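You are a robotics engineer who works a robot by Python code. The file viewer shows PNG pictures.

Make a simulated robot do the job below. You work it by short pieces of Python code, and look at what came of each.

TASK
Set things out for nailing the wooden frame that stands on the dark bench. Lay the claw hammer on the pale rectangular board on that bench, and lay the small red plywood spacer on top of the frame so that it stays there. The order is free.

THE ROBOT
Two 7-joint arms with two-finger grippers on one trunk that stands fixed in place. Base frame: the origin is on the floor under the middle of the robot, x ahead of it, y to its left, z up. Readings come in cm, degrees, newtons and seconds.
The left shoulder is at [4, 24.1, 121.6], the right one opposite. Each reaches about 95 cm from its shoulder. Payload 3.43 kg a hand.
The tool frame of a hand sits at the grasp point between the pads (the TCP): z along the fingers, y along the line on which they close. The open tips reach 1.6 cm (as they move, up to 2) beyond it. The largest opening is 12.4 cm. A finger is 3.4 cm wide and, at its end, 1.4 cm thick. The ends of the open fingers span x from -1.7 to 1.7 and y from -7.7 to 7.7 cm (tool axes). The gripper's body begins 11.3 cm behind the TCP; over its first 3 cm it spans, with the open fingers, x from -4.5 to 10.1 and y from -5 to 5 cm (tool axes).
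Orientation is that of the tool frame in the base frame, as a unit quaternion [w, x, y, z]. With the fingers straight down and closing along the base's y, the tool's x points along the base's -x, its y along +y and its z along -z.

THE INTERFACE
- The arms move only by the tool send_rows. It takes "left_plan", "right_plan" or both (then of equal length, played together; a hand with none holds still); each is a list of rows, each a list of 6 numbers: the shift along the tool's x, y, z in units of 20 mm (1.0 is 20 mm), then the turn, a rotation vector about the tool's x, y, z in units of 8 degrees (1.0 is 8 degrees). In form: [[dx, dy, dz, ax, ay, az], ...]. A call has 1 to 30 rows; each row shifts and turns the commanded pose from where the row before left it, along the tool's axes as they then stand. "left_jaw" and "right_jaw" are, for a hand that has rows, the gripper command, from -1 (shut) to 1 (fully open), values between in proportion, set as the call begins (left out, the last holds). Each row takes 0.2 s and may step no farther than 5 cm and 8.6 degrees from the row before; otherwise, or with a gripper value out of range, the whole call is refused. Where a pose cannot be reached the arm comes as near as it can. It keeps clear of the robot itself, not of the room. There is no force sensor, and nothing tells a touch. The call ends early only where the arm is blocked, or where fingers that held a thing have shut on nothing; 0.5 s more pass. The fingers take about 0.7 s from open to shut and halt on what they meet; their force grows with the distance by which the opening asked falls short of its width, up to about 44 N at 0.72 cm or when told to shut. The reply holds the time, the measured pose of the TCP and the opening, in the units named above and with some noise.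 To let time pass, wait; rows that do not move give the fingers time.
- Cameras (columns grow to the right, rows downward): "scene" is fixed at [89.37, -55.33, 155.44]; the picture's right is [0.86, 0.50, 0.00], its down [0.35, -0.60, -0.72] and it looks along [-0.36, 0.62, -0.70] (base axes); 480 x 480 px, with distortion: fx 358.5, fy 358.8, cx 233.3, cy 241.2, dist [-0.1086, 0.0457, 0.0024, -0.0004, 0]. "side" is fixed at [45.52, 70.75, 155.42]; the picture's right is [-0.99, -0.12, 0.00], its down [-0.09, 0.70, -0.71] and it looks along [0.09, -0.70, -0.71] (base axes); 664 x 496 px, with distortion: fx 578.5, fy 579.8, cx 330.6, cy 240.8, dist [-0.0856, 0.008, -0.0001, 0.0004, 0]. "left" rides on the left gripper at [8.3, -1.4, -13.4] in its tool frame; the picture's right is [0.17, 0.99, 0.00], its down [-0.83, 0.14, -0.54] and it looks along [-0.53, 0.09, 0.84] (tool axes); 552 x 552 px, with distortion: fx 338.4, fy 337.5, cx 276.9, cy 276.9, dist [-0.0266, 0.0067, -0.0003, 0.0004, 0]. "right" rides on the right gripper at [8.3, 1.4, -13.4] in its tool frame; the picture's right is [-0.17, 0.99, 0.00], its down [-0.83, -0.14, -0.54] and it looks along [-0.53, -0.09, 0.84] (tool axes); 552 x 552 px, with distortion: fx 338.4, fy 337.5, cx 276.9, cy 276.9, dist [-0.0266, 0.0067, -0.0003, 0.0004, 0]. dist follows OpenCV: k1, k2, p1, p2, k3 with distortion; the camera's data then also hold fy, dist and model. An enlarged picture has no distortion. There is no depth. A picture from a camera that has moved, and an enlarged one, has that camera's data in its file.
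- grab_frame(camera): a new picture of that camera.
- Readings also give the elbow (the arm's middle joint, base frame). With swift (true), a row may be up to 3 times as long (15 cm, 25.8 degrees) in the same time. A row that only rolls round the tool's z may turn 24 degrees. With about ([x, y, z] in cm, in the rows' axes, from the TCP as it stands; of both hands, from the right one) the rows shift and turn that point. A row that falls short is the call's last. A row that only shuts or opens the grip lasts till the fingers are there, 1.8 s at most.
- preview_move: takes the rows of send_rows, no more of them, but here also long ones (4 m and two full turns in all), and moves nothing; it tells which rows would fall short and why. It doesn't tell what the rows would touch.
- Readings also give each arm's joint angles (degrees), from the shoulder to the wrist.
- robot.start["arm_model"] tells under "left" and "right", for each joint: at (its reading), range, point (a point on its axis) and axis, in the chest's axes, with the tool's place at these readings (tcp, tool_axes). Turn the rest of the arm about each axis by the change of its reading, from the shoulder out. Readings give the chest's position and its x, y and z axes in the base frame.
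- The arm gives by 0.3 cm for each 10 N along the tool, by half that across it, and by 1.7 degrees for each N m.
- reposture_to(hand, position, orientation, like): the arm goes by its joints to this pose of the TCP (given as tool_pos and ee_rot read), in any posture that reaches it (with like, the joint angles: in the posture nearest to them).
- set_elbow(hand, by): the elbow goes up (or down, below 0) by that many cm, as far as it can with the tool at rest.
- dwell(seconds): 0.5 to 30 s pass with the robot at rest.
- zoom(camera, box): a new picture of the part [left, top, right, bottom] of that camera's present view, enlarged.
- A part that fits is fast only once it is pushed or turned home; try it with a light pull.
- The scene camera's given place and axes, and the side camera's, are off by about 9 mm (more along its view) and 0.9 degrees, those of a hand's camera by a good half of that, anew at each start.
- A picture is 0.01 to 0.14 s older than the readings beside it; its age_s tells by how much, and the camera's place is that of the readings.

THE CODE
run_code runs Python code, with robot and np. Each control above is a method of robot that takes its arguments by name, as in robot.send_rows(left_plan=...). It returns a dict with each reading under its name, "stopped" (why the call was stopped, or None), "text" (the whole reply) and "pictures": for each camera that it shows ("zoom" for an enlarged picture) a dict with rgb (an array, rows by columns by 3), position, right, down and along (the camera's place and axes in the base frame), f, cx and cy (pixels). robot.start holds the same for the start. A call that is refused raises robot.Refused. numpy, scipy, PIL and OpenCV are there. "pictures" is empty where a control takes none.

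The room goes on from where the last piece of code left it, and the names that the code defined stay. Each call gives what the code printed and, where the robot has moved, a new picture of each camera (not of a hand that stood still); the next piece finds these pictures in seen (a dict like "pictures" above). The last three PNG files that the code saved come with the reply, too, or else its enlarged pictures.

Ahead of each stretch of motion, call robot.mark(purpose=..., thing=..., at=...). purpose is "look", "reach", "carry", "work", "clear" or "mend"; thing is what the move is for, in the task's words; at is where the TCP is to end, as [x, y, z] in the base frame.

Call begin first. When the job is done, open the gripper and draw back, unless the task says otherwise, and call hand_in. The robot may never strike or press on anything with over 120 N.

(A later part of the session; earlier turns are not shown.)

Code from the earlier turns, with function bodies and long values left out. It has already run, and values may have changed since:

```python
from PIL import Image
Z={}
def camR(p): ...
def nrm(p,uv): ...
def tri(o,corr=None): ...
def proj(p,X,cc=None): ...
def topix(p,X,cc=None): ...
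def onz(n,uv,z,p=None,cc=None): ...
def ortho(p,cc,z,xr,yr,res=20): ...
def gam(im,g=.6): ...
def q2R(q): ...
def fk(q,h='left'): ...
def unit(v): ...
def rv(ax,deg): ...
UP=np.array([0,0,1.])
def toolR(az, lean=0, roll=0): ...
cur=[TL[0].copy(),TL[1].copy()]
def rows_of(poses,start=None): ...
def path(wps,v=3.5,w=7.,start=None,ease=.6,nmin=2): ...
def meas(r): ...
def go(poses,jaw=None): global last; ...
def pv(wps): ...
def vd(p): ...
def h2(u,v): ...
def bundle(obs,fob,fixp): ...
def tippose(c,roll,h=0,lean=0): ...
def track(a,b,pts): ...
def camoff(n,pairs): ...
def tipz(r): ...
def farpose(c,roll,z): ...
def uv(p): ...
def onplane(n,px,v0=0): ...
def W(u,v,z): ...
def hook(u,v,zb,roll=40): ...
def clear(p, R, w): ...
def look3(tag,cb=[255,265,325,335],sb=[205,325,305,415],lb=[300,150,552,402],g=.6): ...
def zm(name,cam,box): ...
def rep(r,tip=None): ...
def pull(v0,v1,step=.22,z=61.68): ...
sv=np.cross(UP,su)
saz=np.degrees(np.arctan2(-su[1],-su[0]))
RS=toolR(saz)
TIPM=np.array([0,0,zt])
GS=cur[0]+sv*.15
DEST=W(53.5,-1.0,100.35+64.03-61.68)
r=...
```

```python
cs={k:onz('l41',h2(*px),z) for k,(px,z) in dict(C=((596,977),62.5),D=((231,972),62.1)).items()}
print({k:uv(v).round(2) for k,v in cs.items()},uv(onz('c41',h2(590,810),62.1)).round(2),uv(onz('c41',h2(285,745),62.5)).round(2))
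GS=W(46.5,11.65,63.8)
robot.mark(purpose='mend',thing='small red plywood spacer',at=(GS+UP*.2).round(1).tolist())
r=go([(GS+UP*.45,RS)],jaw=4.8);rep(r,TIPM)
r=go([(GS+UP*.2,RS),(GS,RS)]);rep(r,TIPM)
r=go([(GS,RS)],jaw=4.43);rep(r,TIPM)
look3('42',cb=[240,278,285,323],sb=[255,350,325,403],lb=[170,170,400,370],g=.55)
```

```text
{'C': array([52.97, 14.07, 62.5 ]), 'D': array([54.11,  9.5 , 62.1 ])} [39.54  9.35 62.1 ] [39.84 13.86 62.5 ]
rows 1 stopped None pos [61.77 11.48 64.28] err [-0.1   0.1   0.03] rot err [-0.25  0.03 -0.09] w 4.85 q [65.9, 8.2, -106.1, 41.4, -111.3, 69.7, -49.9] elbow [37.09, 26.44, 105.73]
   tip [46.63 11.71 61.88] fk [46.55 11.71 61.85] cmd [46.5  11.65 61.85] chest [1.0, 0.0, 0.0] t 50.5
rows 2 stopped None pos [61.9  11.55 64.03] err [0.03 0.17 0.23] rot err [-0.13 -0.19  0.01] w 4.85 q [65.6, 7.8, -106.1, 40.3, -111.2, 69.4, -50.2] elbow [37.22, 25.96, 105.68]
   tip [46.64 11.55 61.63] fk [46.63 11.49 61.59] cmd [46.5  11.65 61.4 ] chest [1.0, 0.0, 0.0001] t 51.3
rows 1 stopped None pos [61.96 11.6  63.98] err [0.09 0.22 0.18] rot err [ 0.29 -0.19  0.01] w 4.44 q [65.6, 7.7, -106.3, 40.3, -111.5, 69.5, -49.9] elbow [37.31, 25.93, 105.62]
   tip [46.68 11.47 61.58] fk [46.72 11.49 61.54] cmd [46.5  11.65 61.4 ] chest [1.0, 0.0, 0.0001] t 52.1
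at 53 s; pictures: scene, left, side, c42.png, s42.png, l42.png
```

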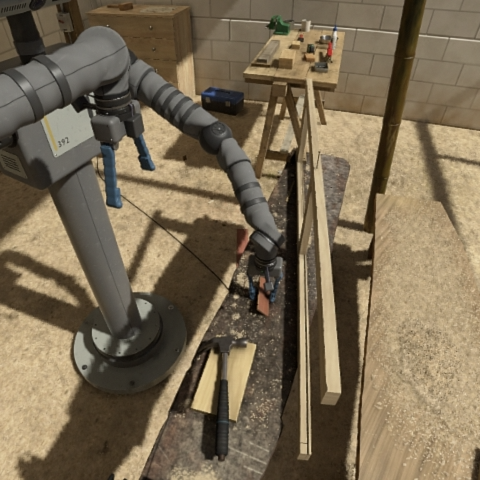

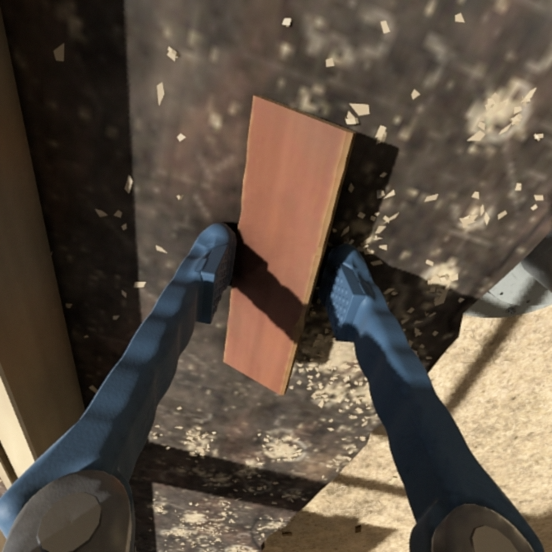

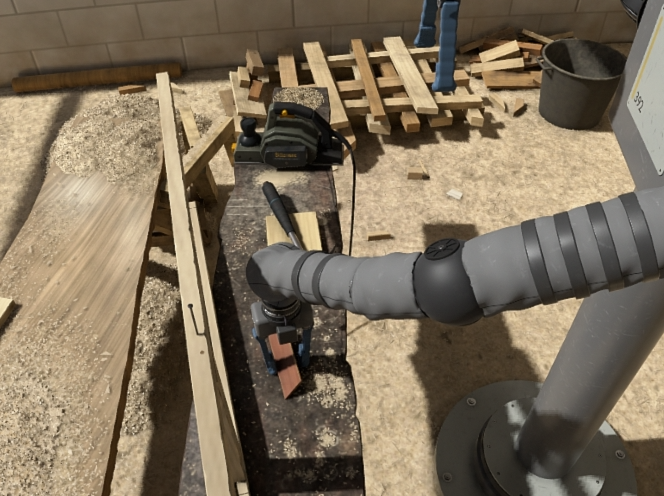

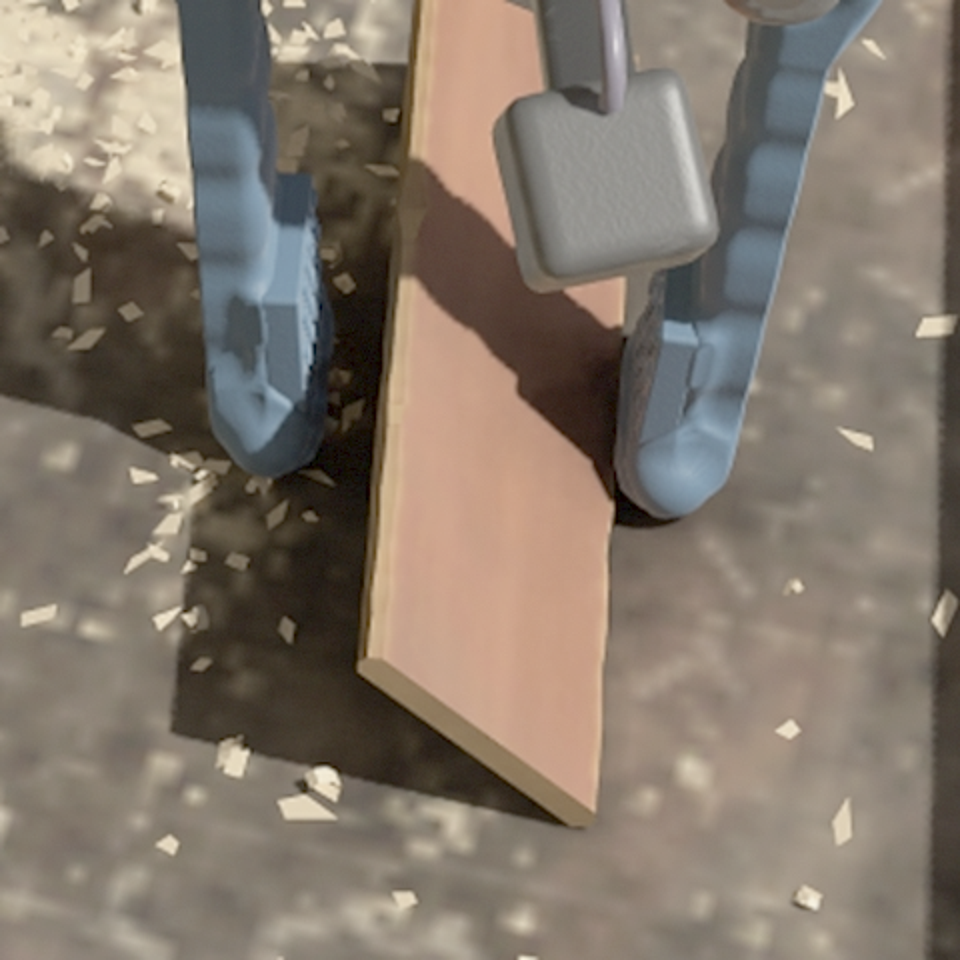

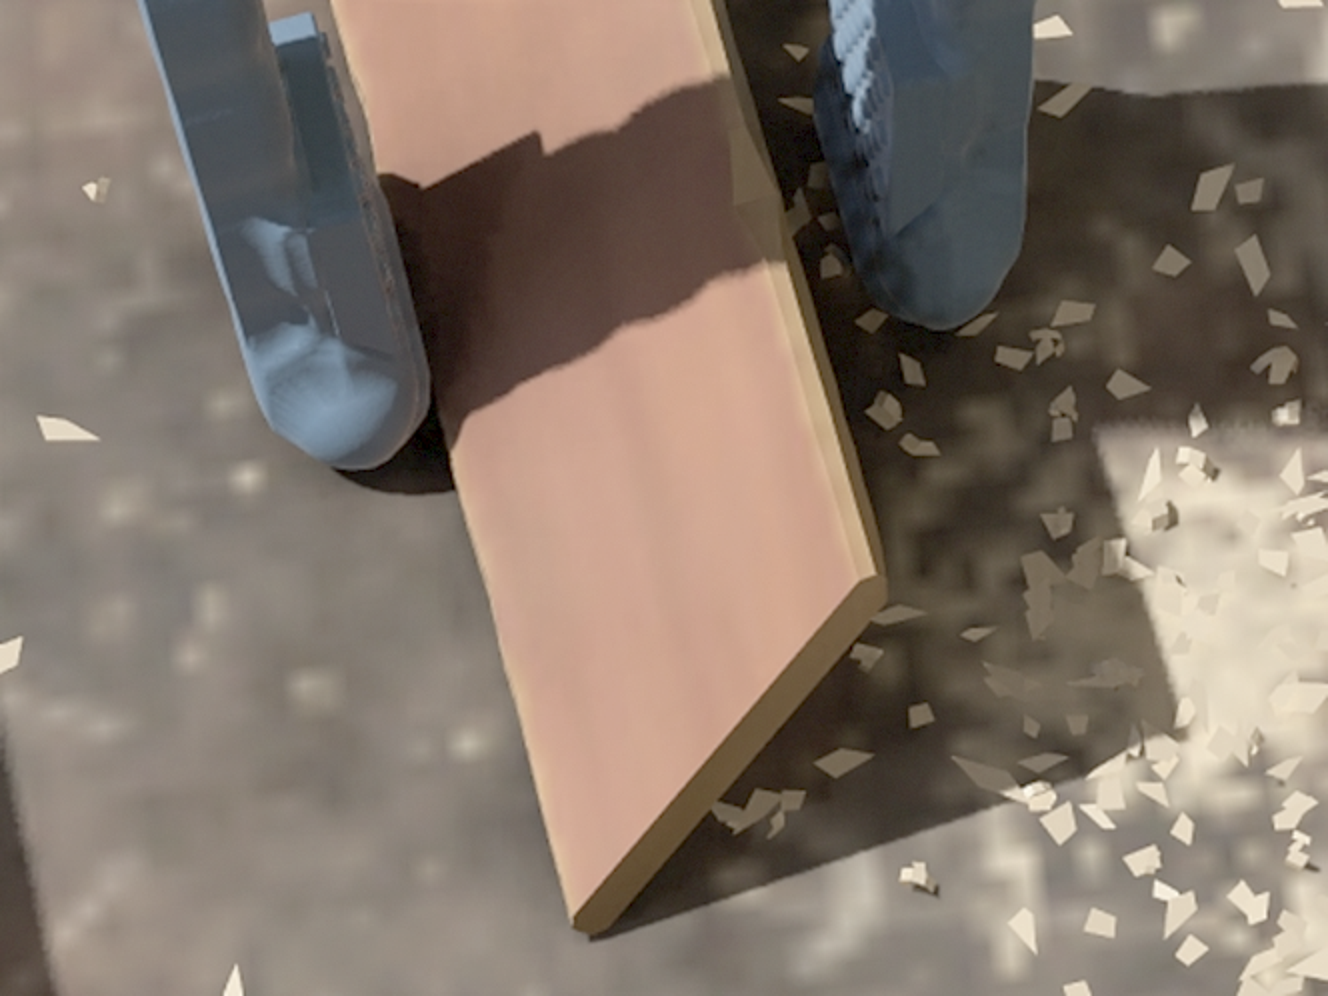

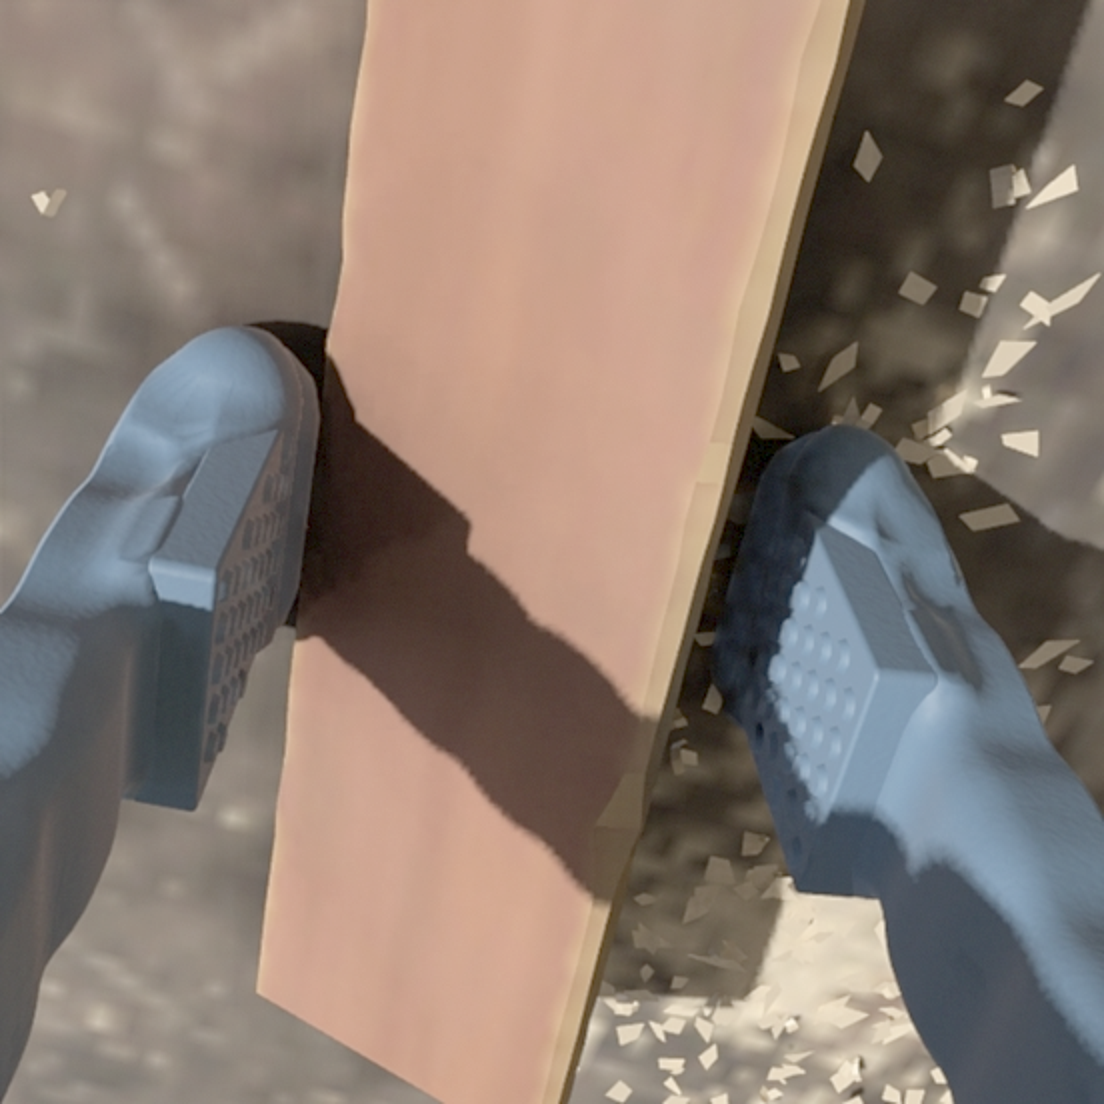

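```python
r=go([(GS+UP*h,RS) for h in (.25,.45,.75)]);rep(r,TIPM)
r=go([(GS+UP*.75,RS)],jaw=5.05);rep(r,TIPM);T14=meas(r)
look3('43',cb=[240,278,285,323],sb=[255,350,325,403],lb=[130,70,440,380],g=.55)
```

```text
rows 3 stopped None pos [61.8  11.51 64.41] err [-0.07  0.13 -0.14] rot err [ 0.35 -0.1  -0.09] w 4.44 q [66.3, 8.2, -106.6, 41.8, -111.6, 70.1, -49.3] elbow [37.31, 26.24, 106.21]
   tip [46.66 11.66 62.01] fk [46.66 11.62 62.08] cmd [46.5  11.65 62.15] chest [1.0, 0.0, 0.0] t 53.5
rows 1 stopped None pos [61.81 11.51 64.43] err [-0.06  0.13 -0.12] rot err [ 0.35 -0.1  -0.09] w 5.04 q [66.3, 8.2, -106.6, 41.8, -111.6, 70.1, -49.3] elbow [37.31, 26.24, 106.21]
   tip [46.65 11.65 62.03] fk [46.66 11.62 62.08] cmd [46.5  11.65 62.15] chest [1.0, 0.0, 0.0] t 54.1
at 54 s; pictures: scene, left, side, c43.png, s43.png, l43.png
```

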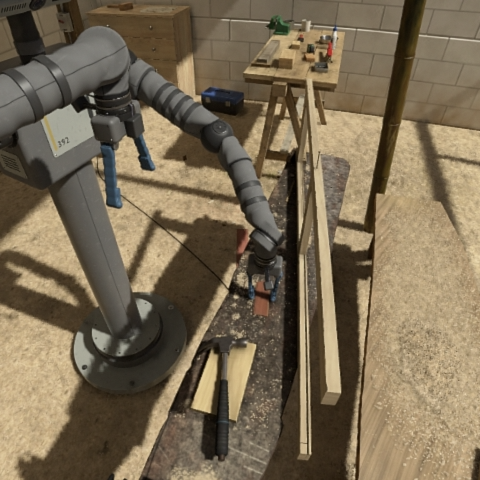

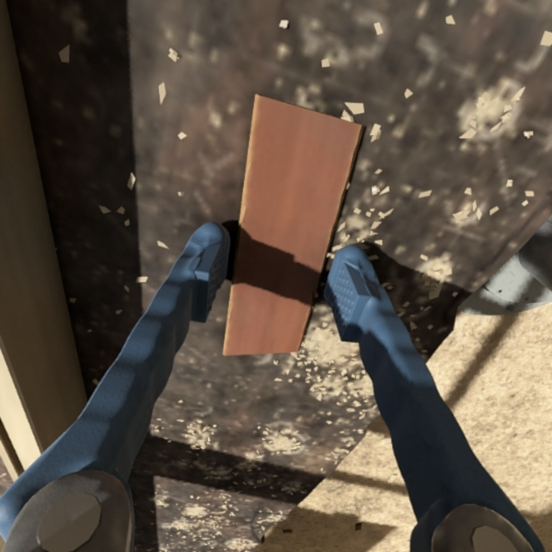

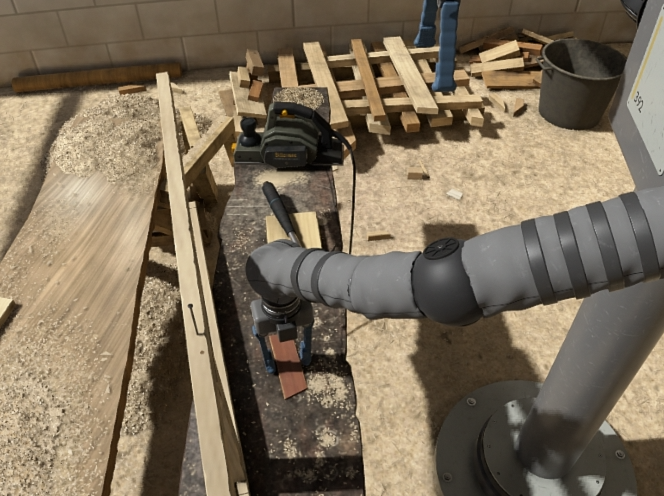

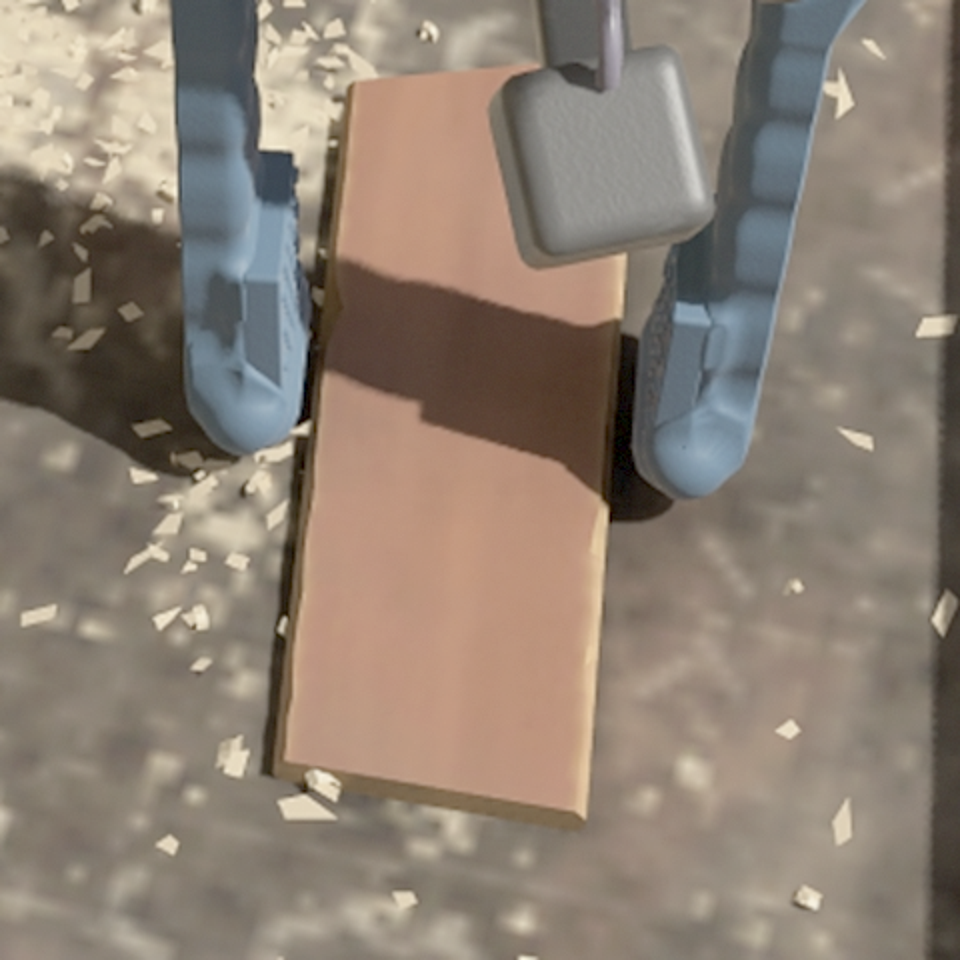

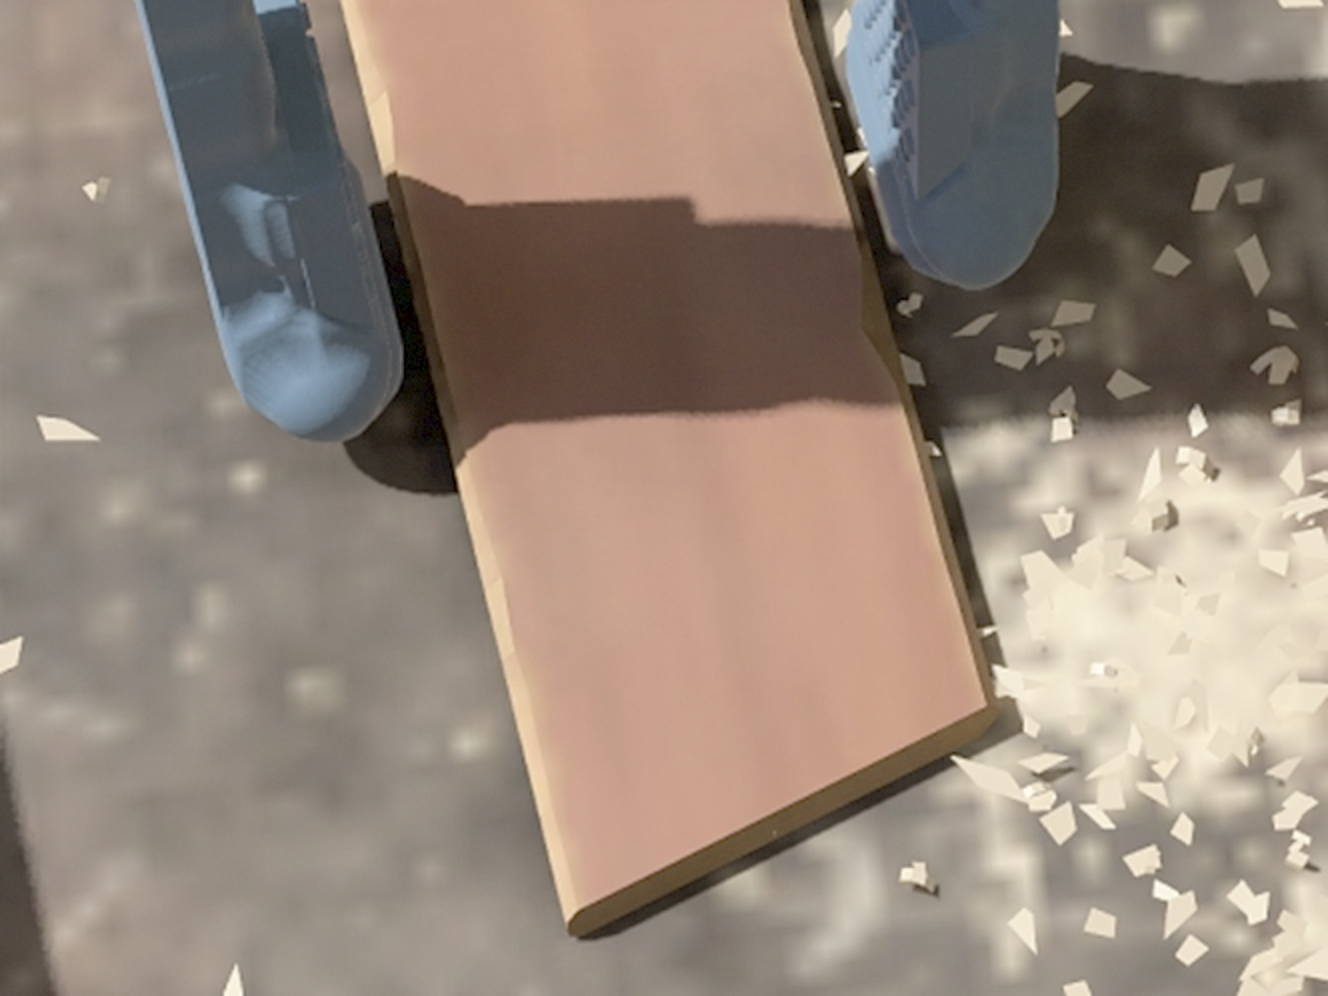

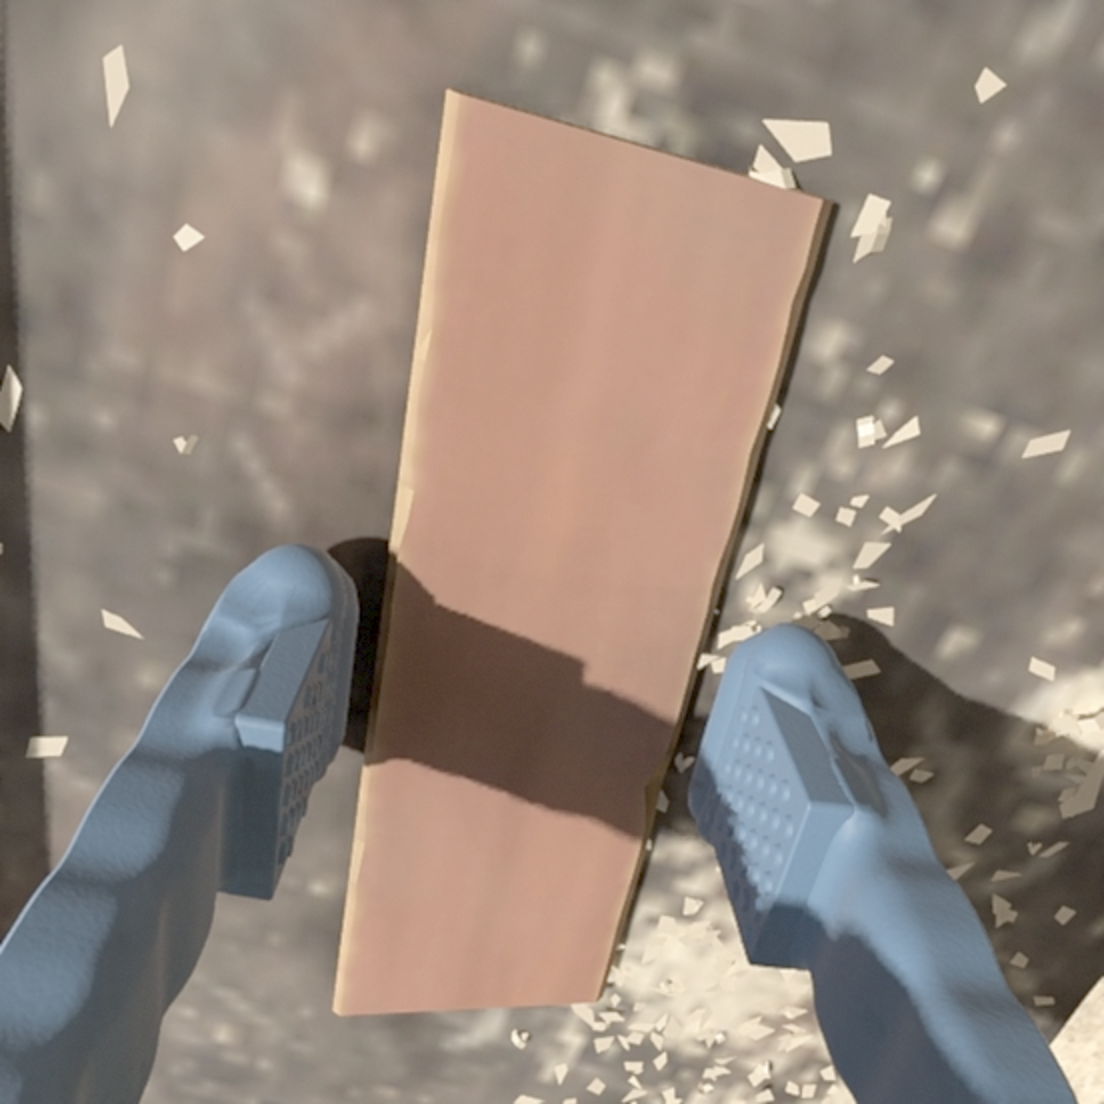

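```python
RS=toolR(saz,0,-.5);GS=W(46.5,11.73,63.8)
r=go([(GS+UP*h,RS) for h in (.45,.2,.05,0)],jaw=4.7);rep(r,TIPM)
r=go([(GS,RS)],jaw=4.38);rep(r,TIPM)
look3('44',cb=[240,278,285,323],sb=[255,350,325,403],lb=[170,170,400,370],g=.55)
```

```text
rows 4 stopped None pos [61.9  11.41 63.99] err [0.1  0.06 0.19] rot err [ 0.13 -0.14  0.01] w 4.68 q [65.5, 7.0, -106.1, 38.9, -110.8, 70.1, -51.2] elbow [36.86, 25.99, 105.34]
   tip [46.52 11.62 61.59] fk [46.51 11.57 61.58] cmd [46.5  11.74 61.4 ] chest [1.0, 0.0001, 0.0003] t 55.2
rows 1 stopped None pos [62.15 11.45 64.11] err [0.35 0.1  0.31] rot err [-0.   -0.75  0.33] w 4.45 q [65.7, 7.3, -106.0, 39.4, -111.1, 69.5, -50.6] elbow [37.06, 26.11, 105.41]
   tip [46.45 11.36 61.71] fk [46.39 11.22 61.78] cmd [46.5  11.74 61.4 ] chest [1.0, 0.0, 0.0003] t 56.9
at 57 s; pictures: scene, left, side, c44.png, s44.png, l44.png
```

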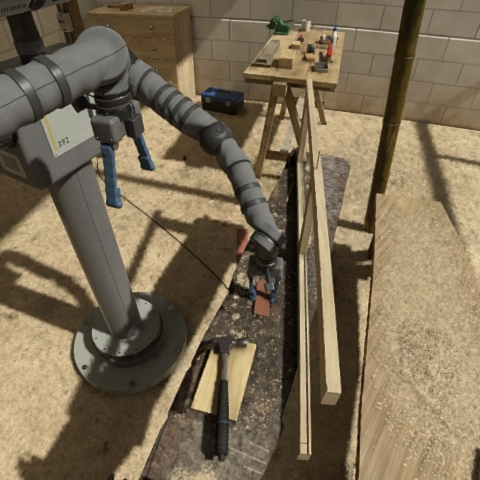

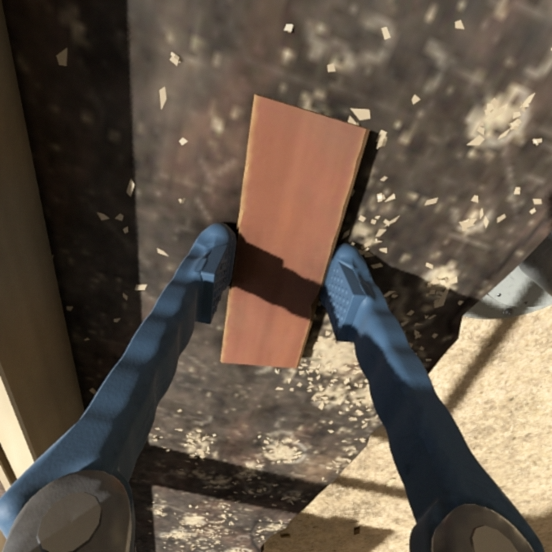

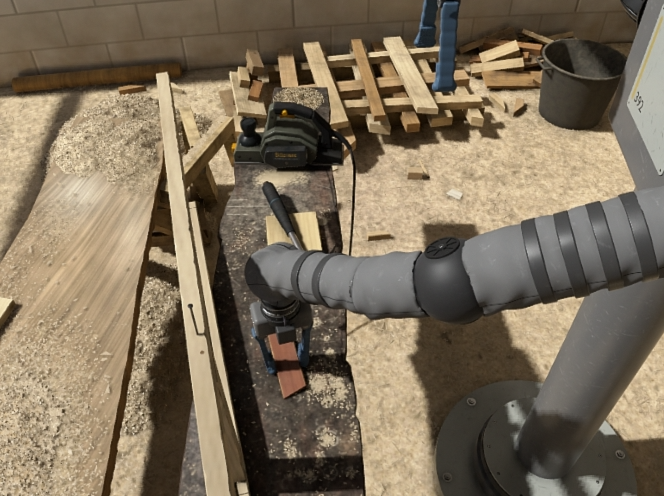

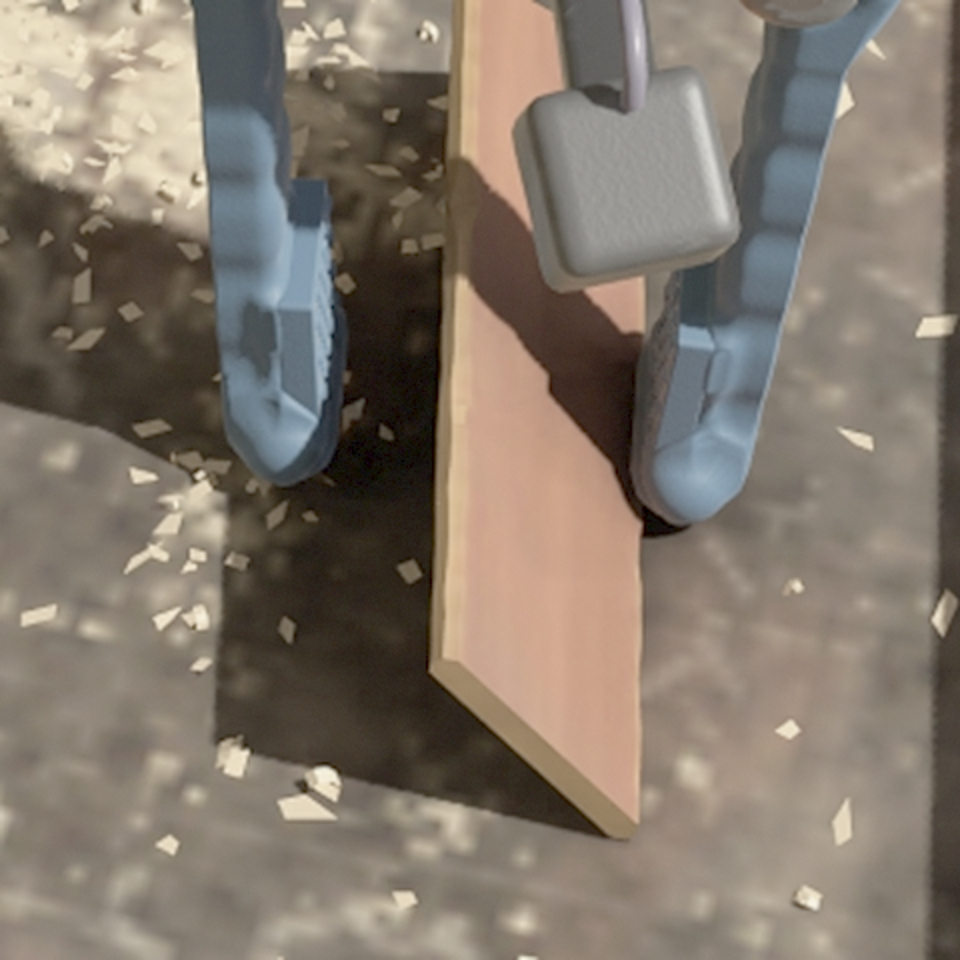

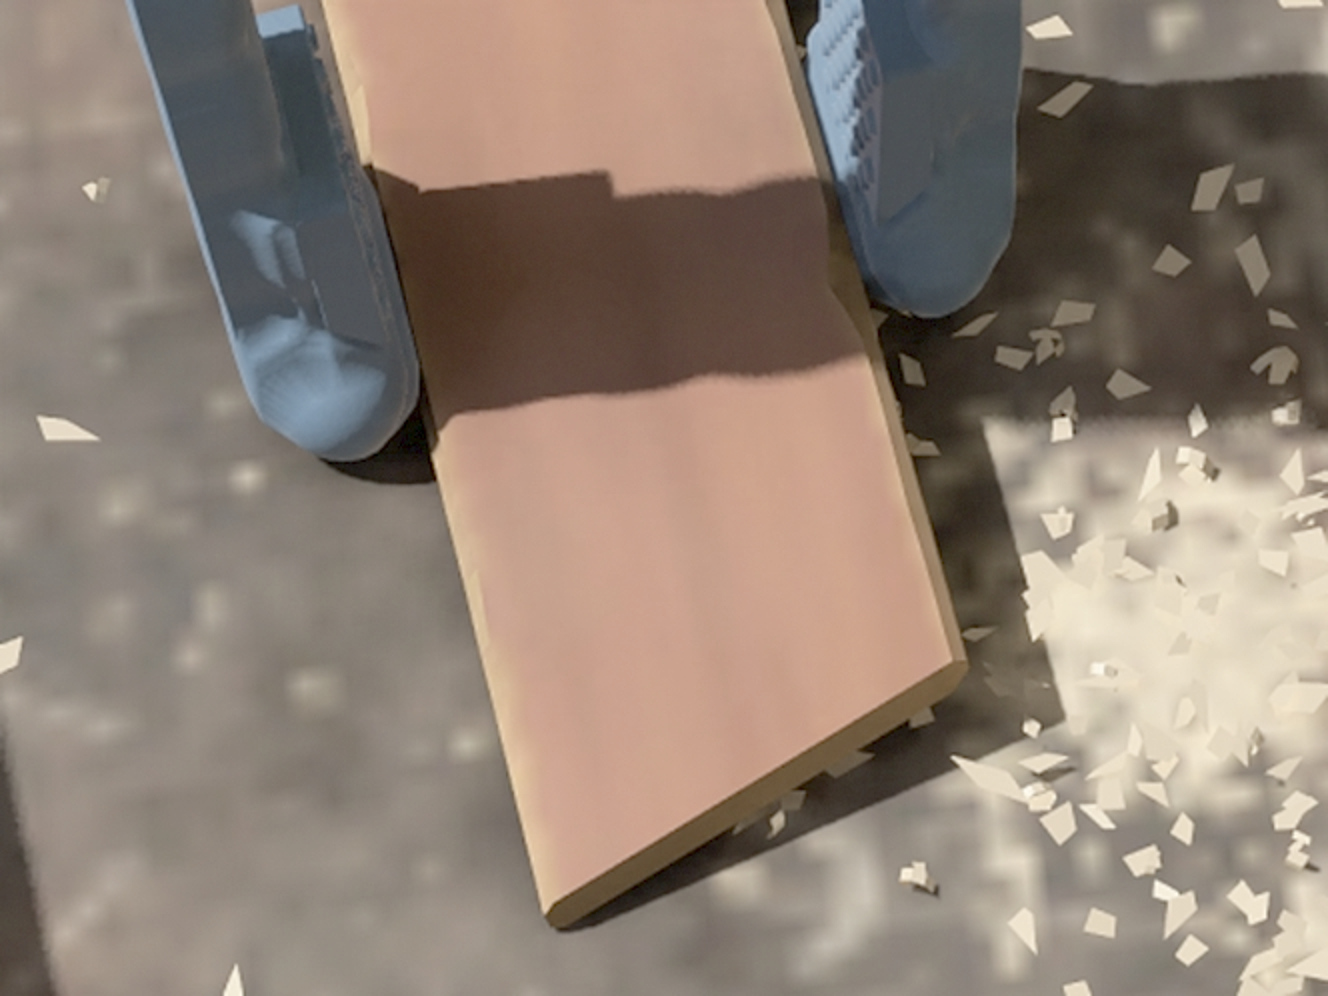

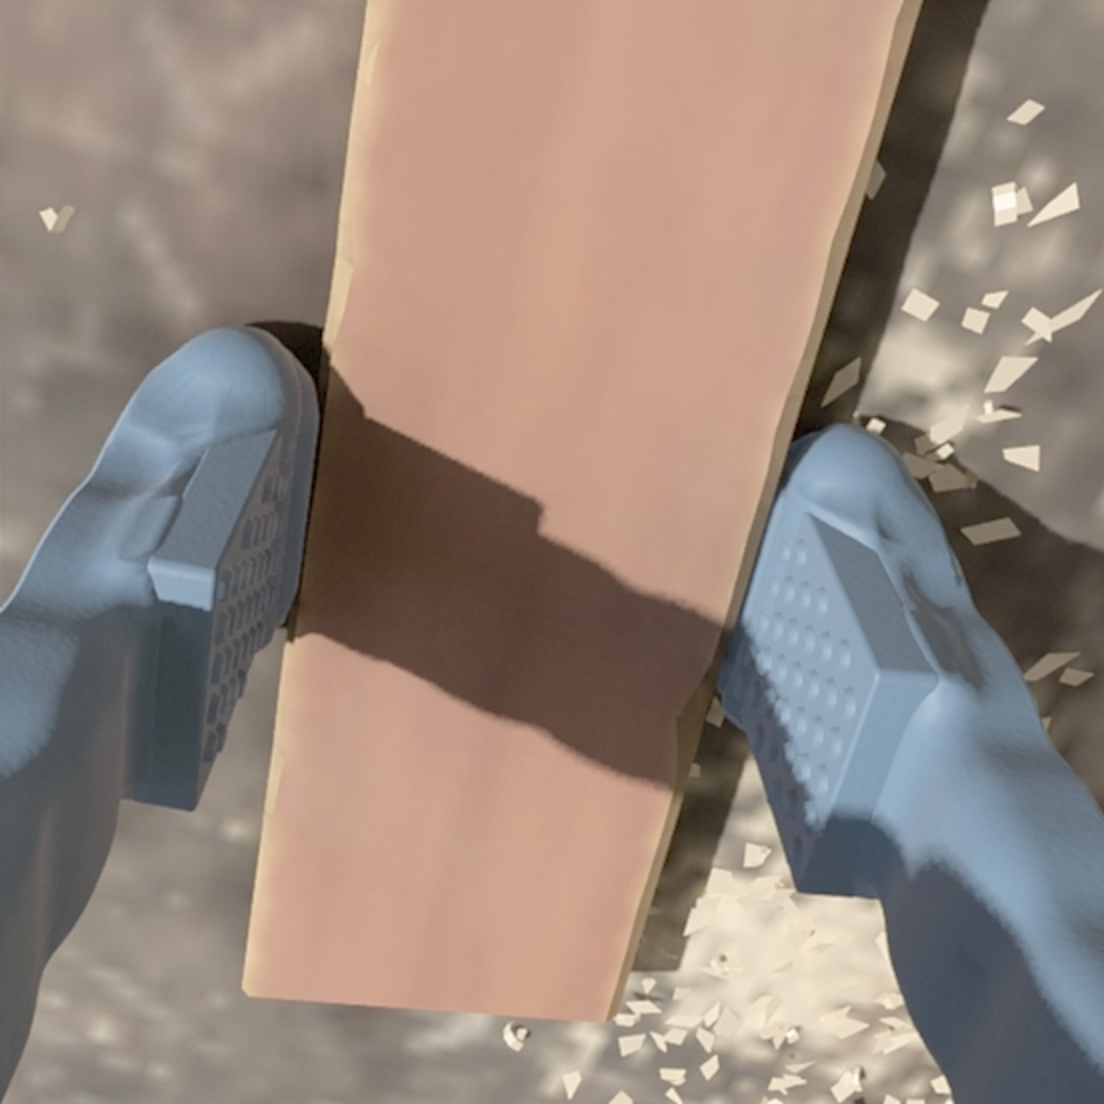

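```python
print([Z[n]['age_s'] for n in('c44','s44','l44')],Z['l44']['position'],seen['left']['position'])
look3('45',cb=[240,278,285,323],sb=[255,350,325,403],lb=[170,170,400,370],g=.55)
print([Z[n]['age_s'] for n in('c45','s45','l45')],Z['l45']['position'])
```

```text
[0.03, 0.021, 0.031] [66.56  4.23 77.47] [66.56  4.23 77.47]
[0.03, 0.021, 0.031] [66.56  4.23 77.47]
at 57 s; pictures: c45.png, s45.png, l45.png
```

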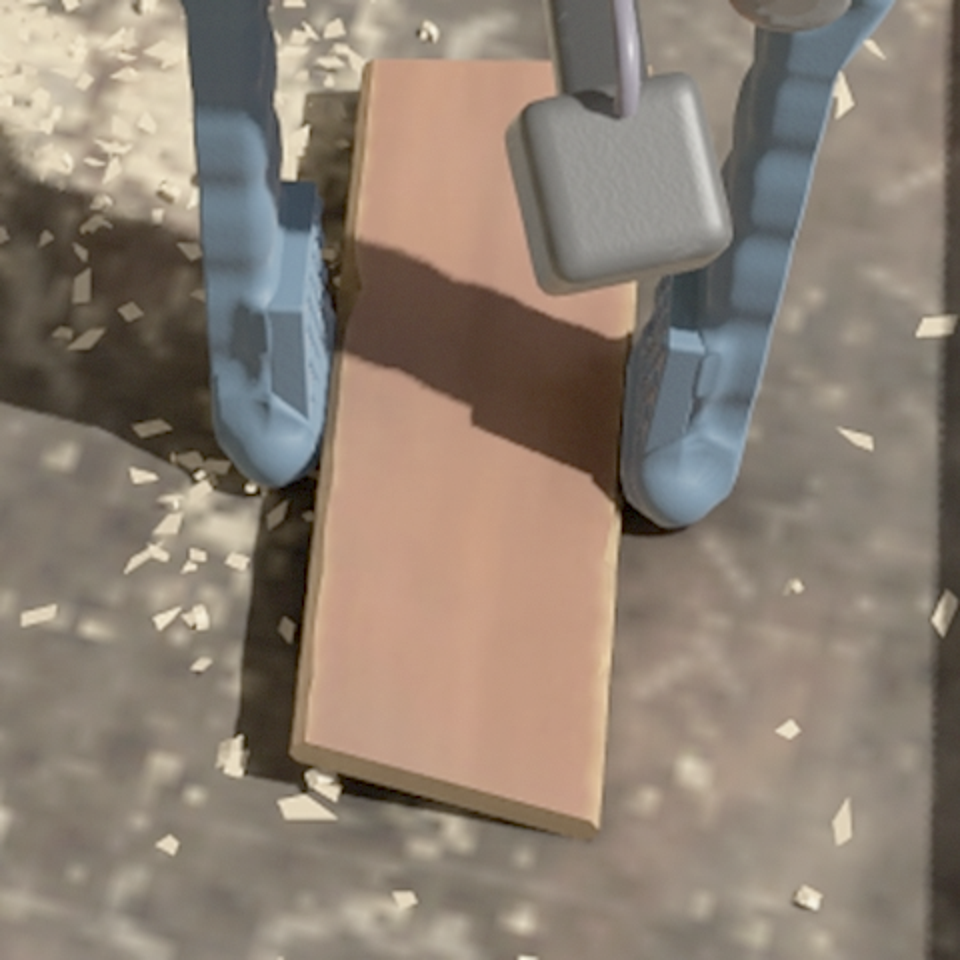

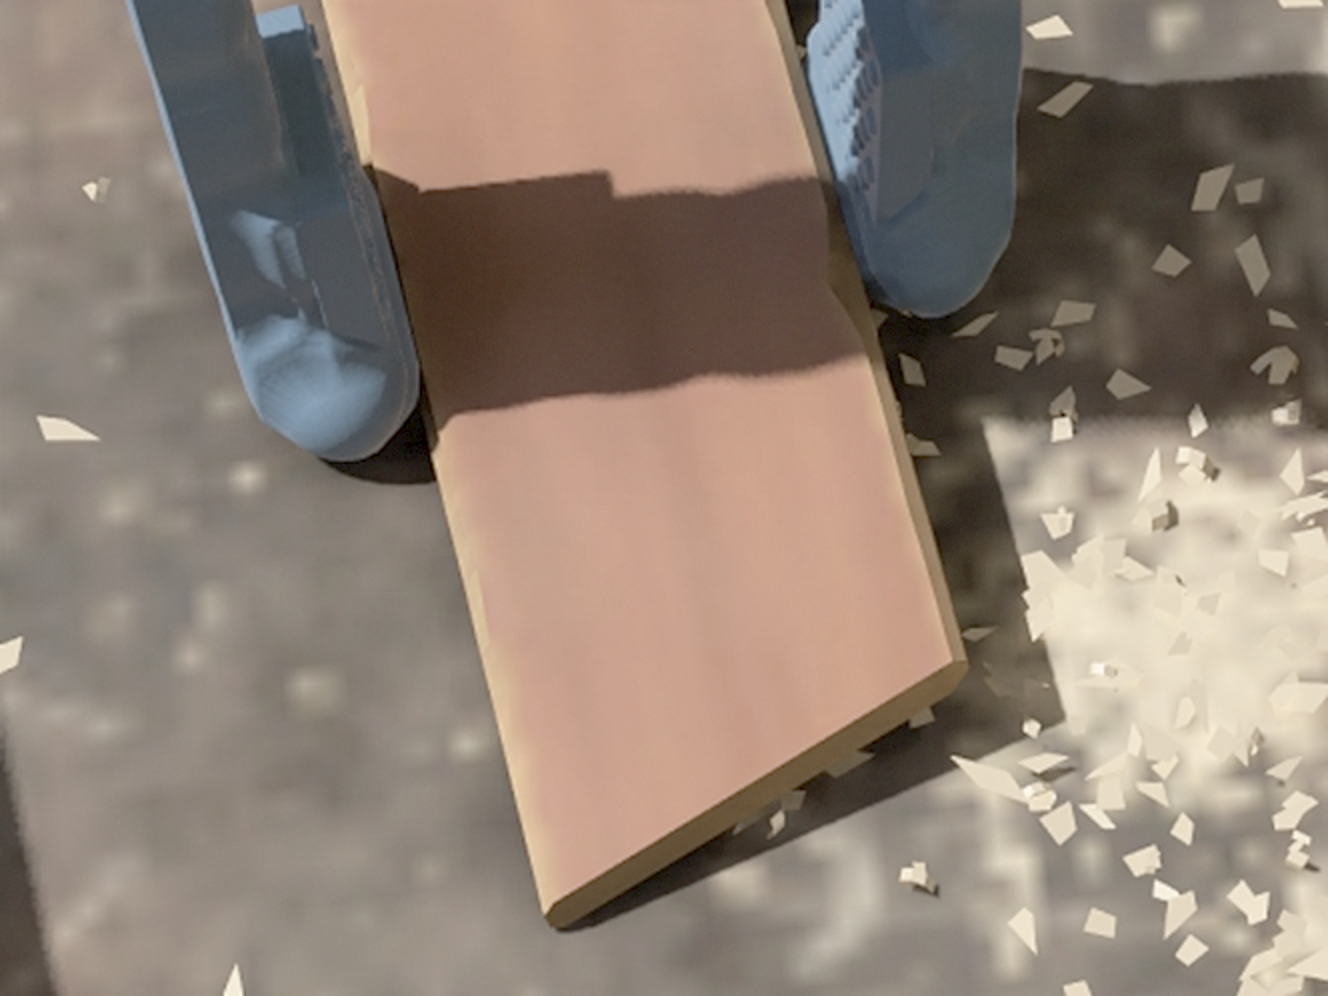

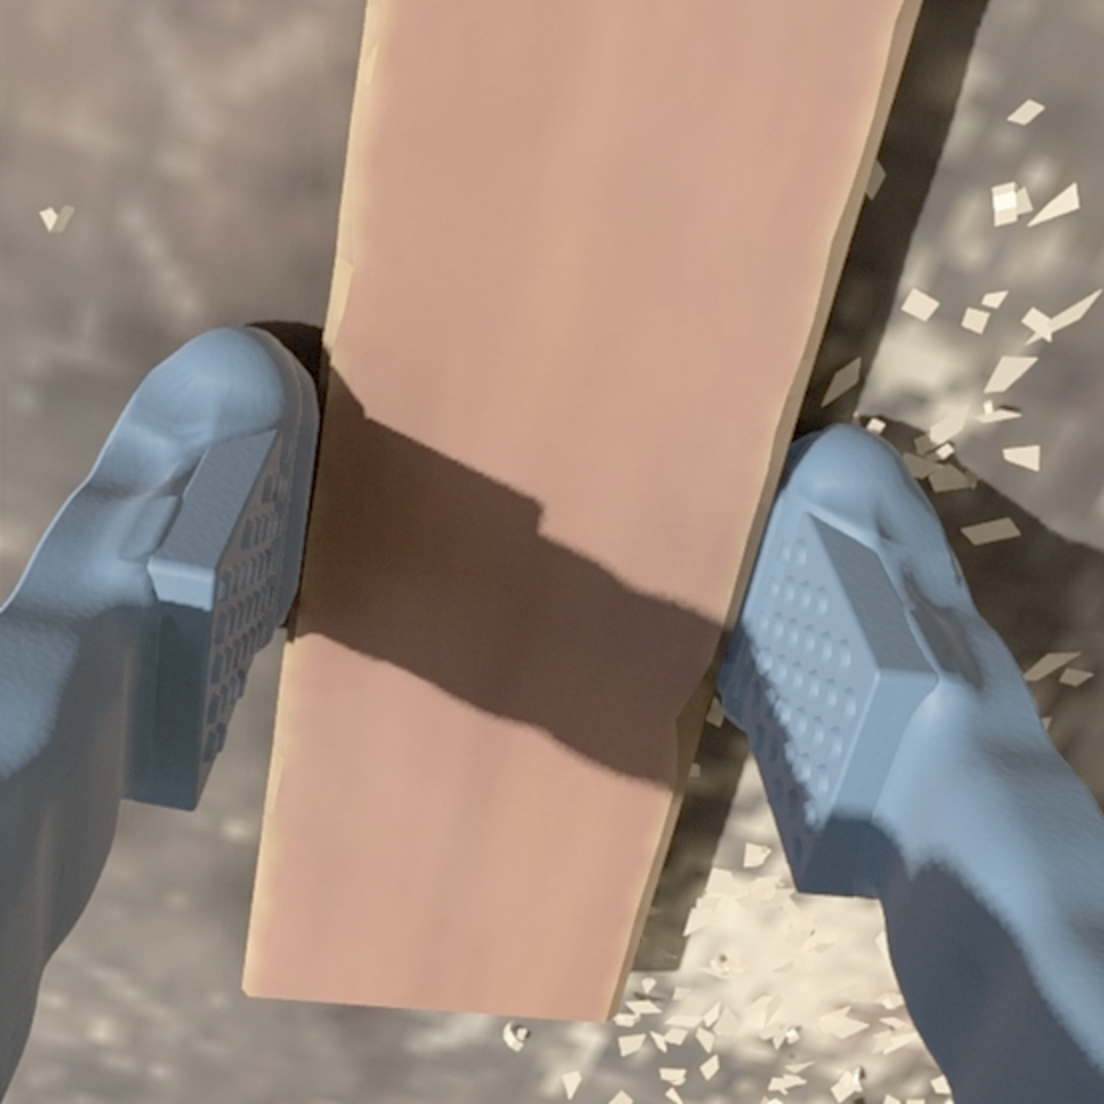

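```python
RS=toolR(saz,0,-.5);GS=W(46.5,11.5,64.15)
r=go([(GS-UP*.15,RS),(GS,RS)]);rep(r,TIPM)
r=go([(GS,RS)],jaw=4.8);rep(r,TIPM)
look3('46',cb=[240,278,285,323],sb=[255,350,325,403],lb=[170,170,400,370],g=.55)
```

```text
rows 2 stopped None pos [62.1  11.5  64.11] err [ 0.09  0.06 -0.04] rot err [-0.1  -0.27  0.17] w 4.45 q [65.6, 7.0, -105.9, 38.5, -110.5, 70.1, -51.6] elbow [37.08, 25.47, 105.35]
   tip [46.52 11.4  61.71] fk [46.49 11.32 61.75] cmd [46.5  11.51 61.75] chest [1.0, 0.0, 0.0001] t 58.3
rows 1 stopped None pos [62.12 11.49 63.97] err [ 0.11  0.05 -0.18] rot err [-0.1  -0.27  0.17] w 4.84 q [65.5, 7.2, -106.0, 38.8, -110.6, 69.9, -51.4] elbow [36.86, 25.7, 105.67]
   tip [46.5  11.39 61.57] fk [46.64 11.37 61.6 ] cmd [46.5  11.51 61.75] chest [1.0, 0.0001, -0.0001] t 59.1
at 59 s; pictures: scene, left, side, c46.png, s46.png, l46.png
```

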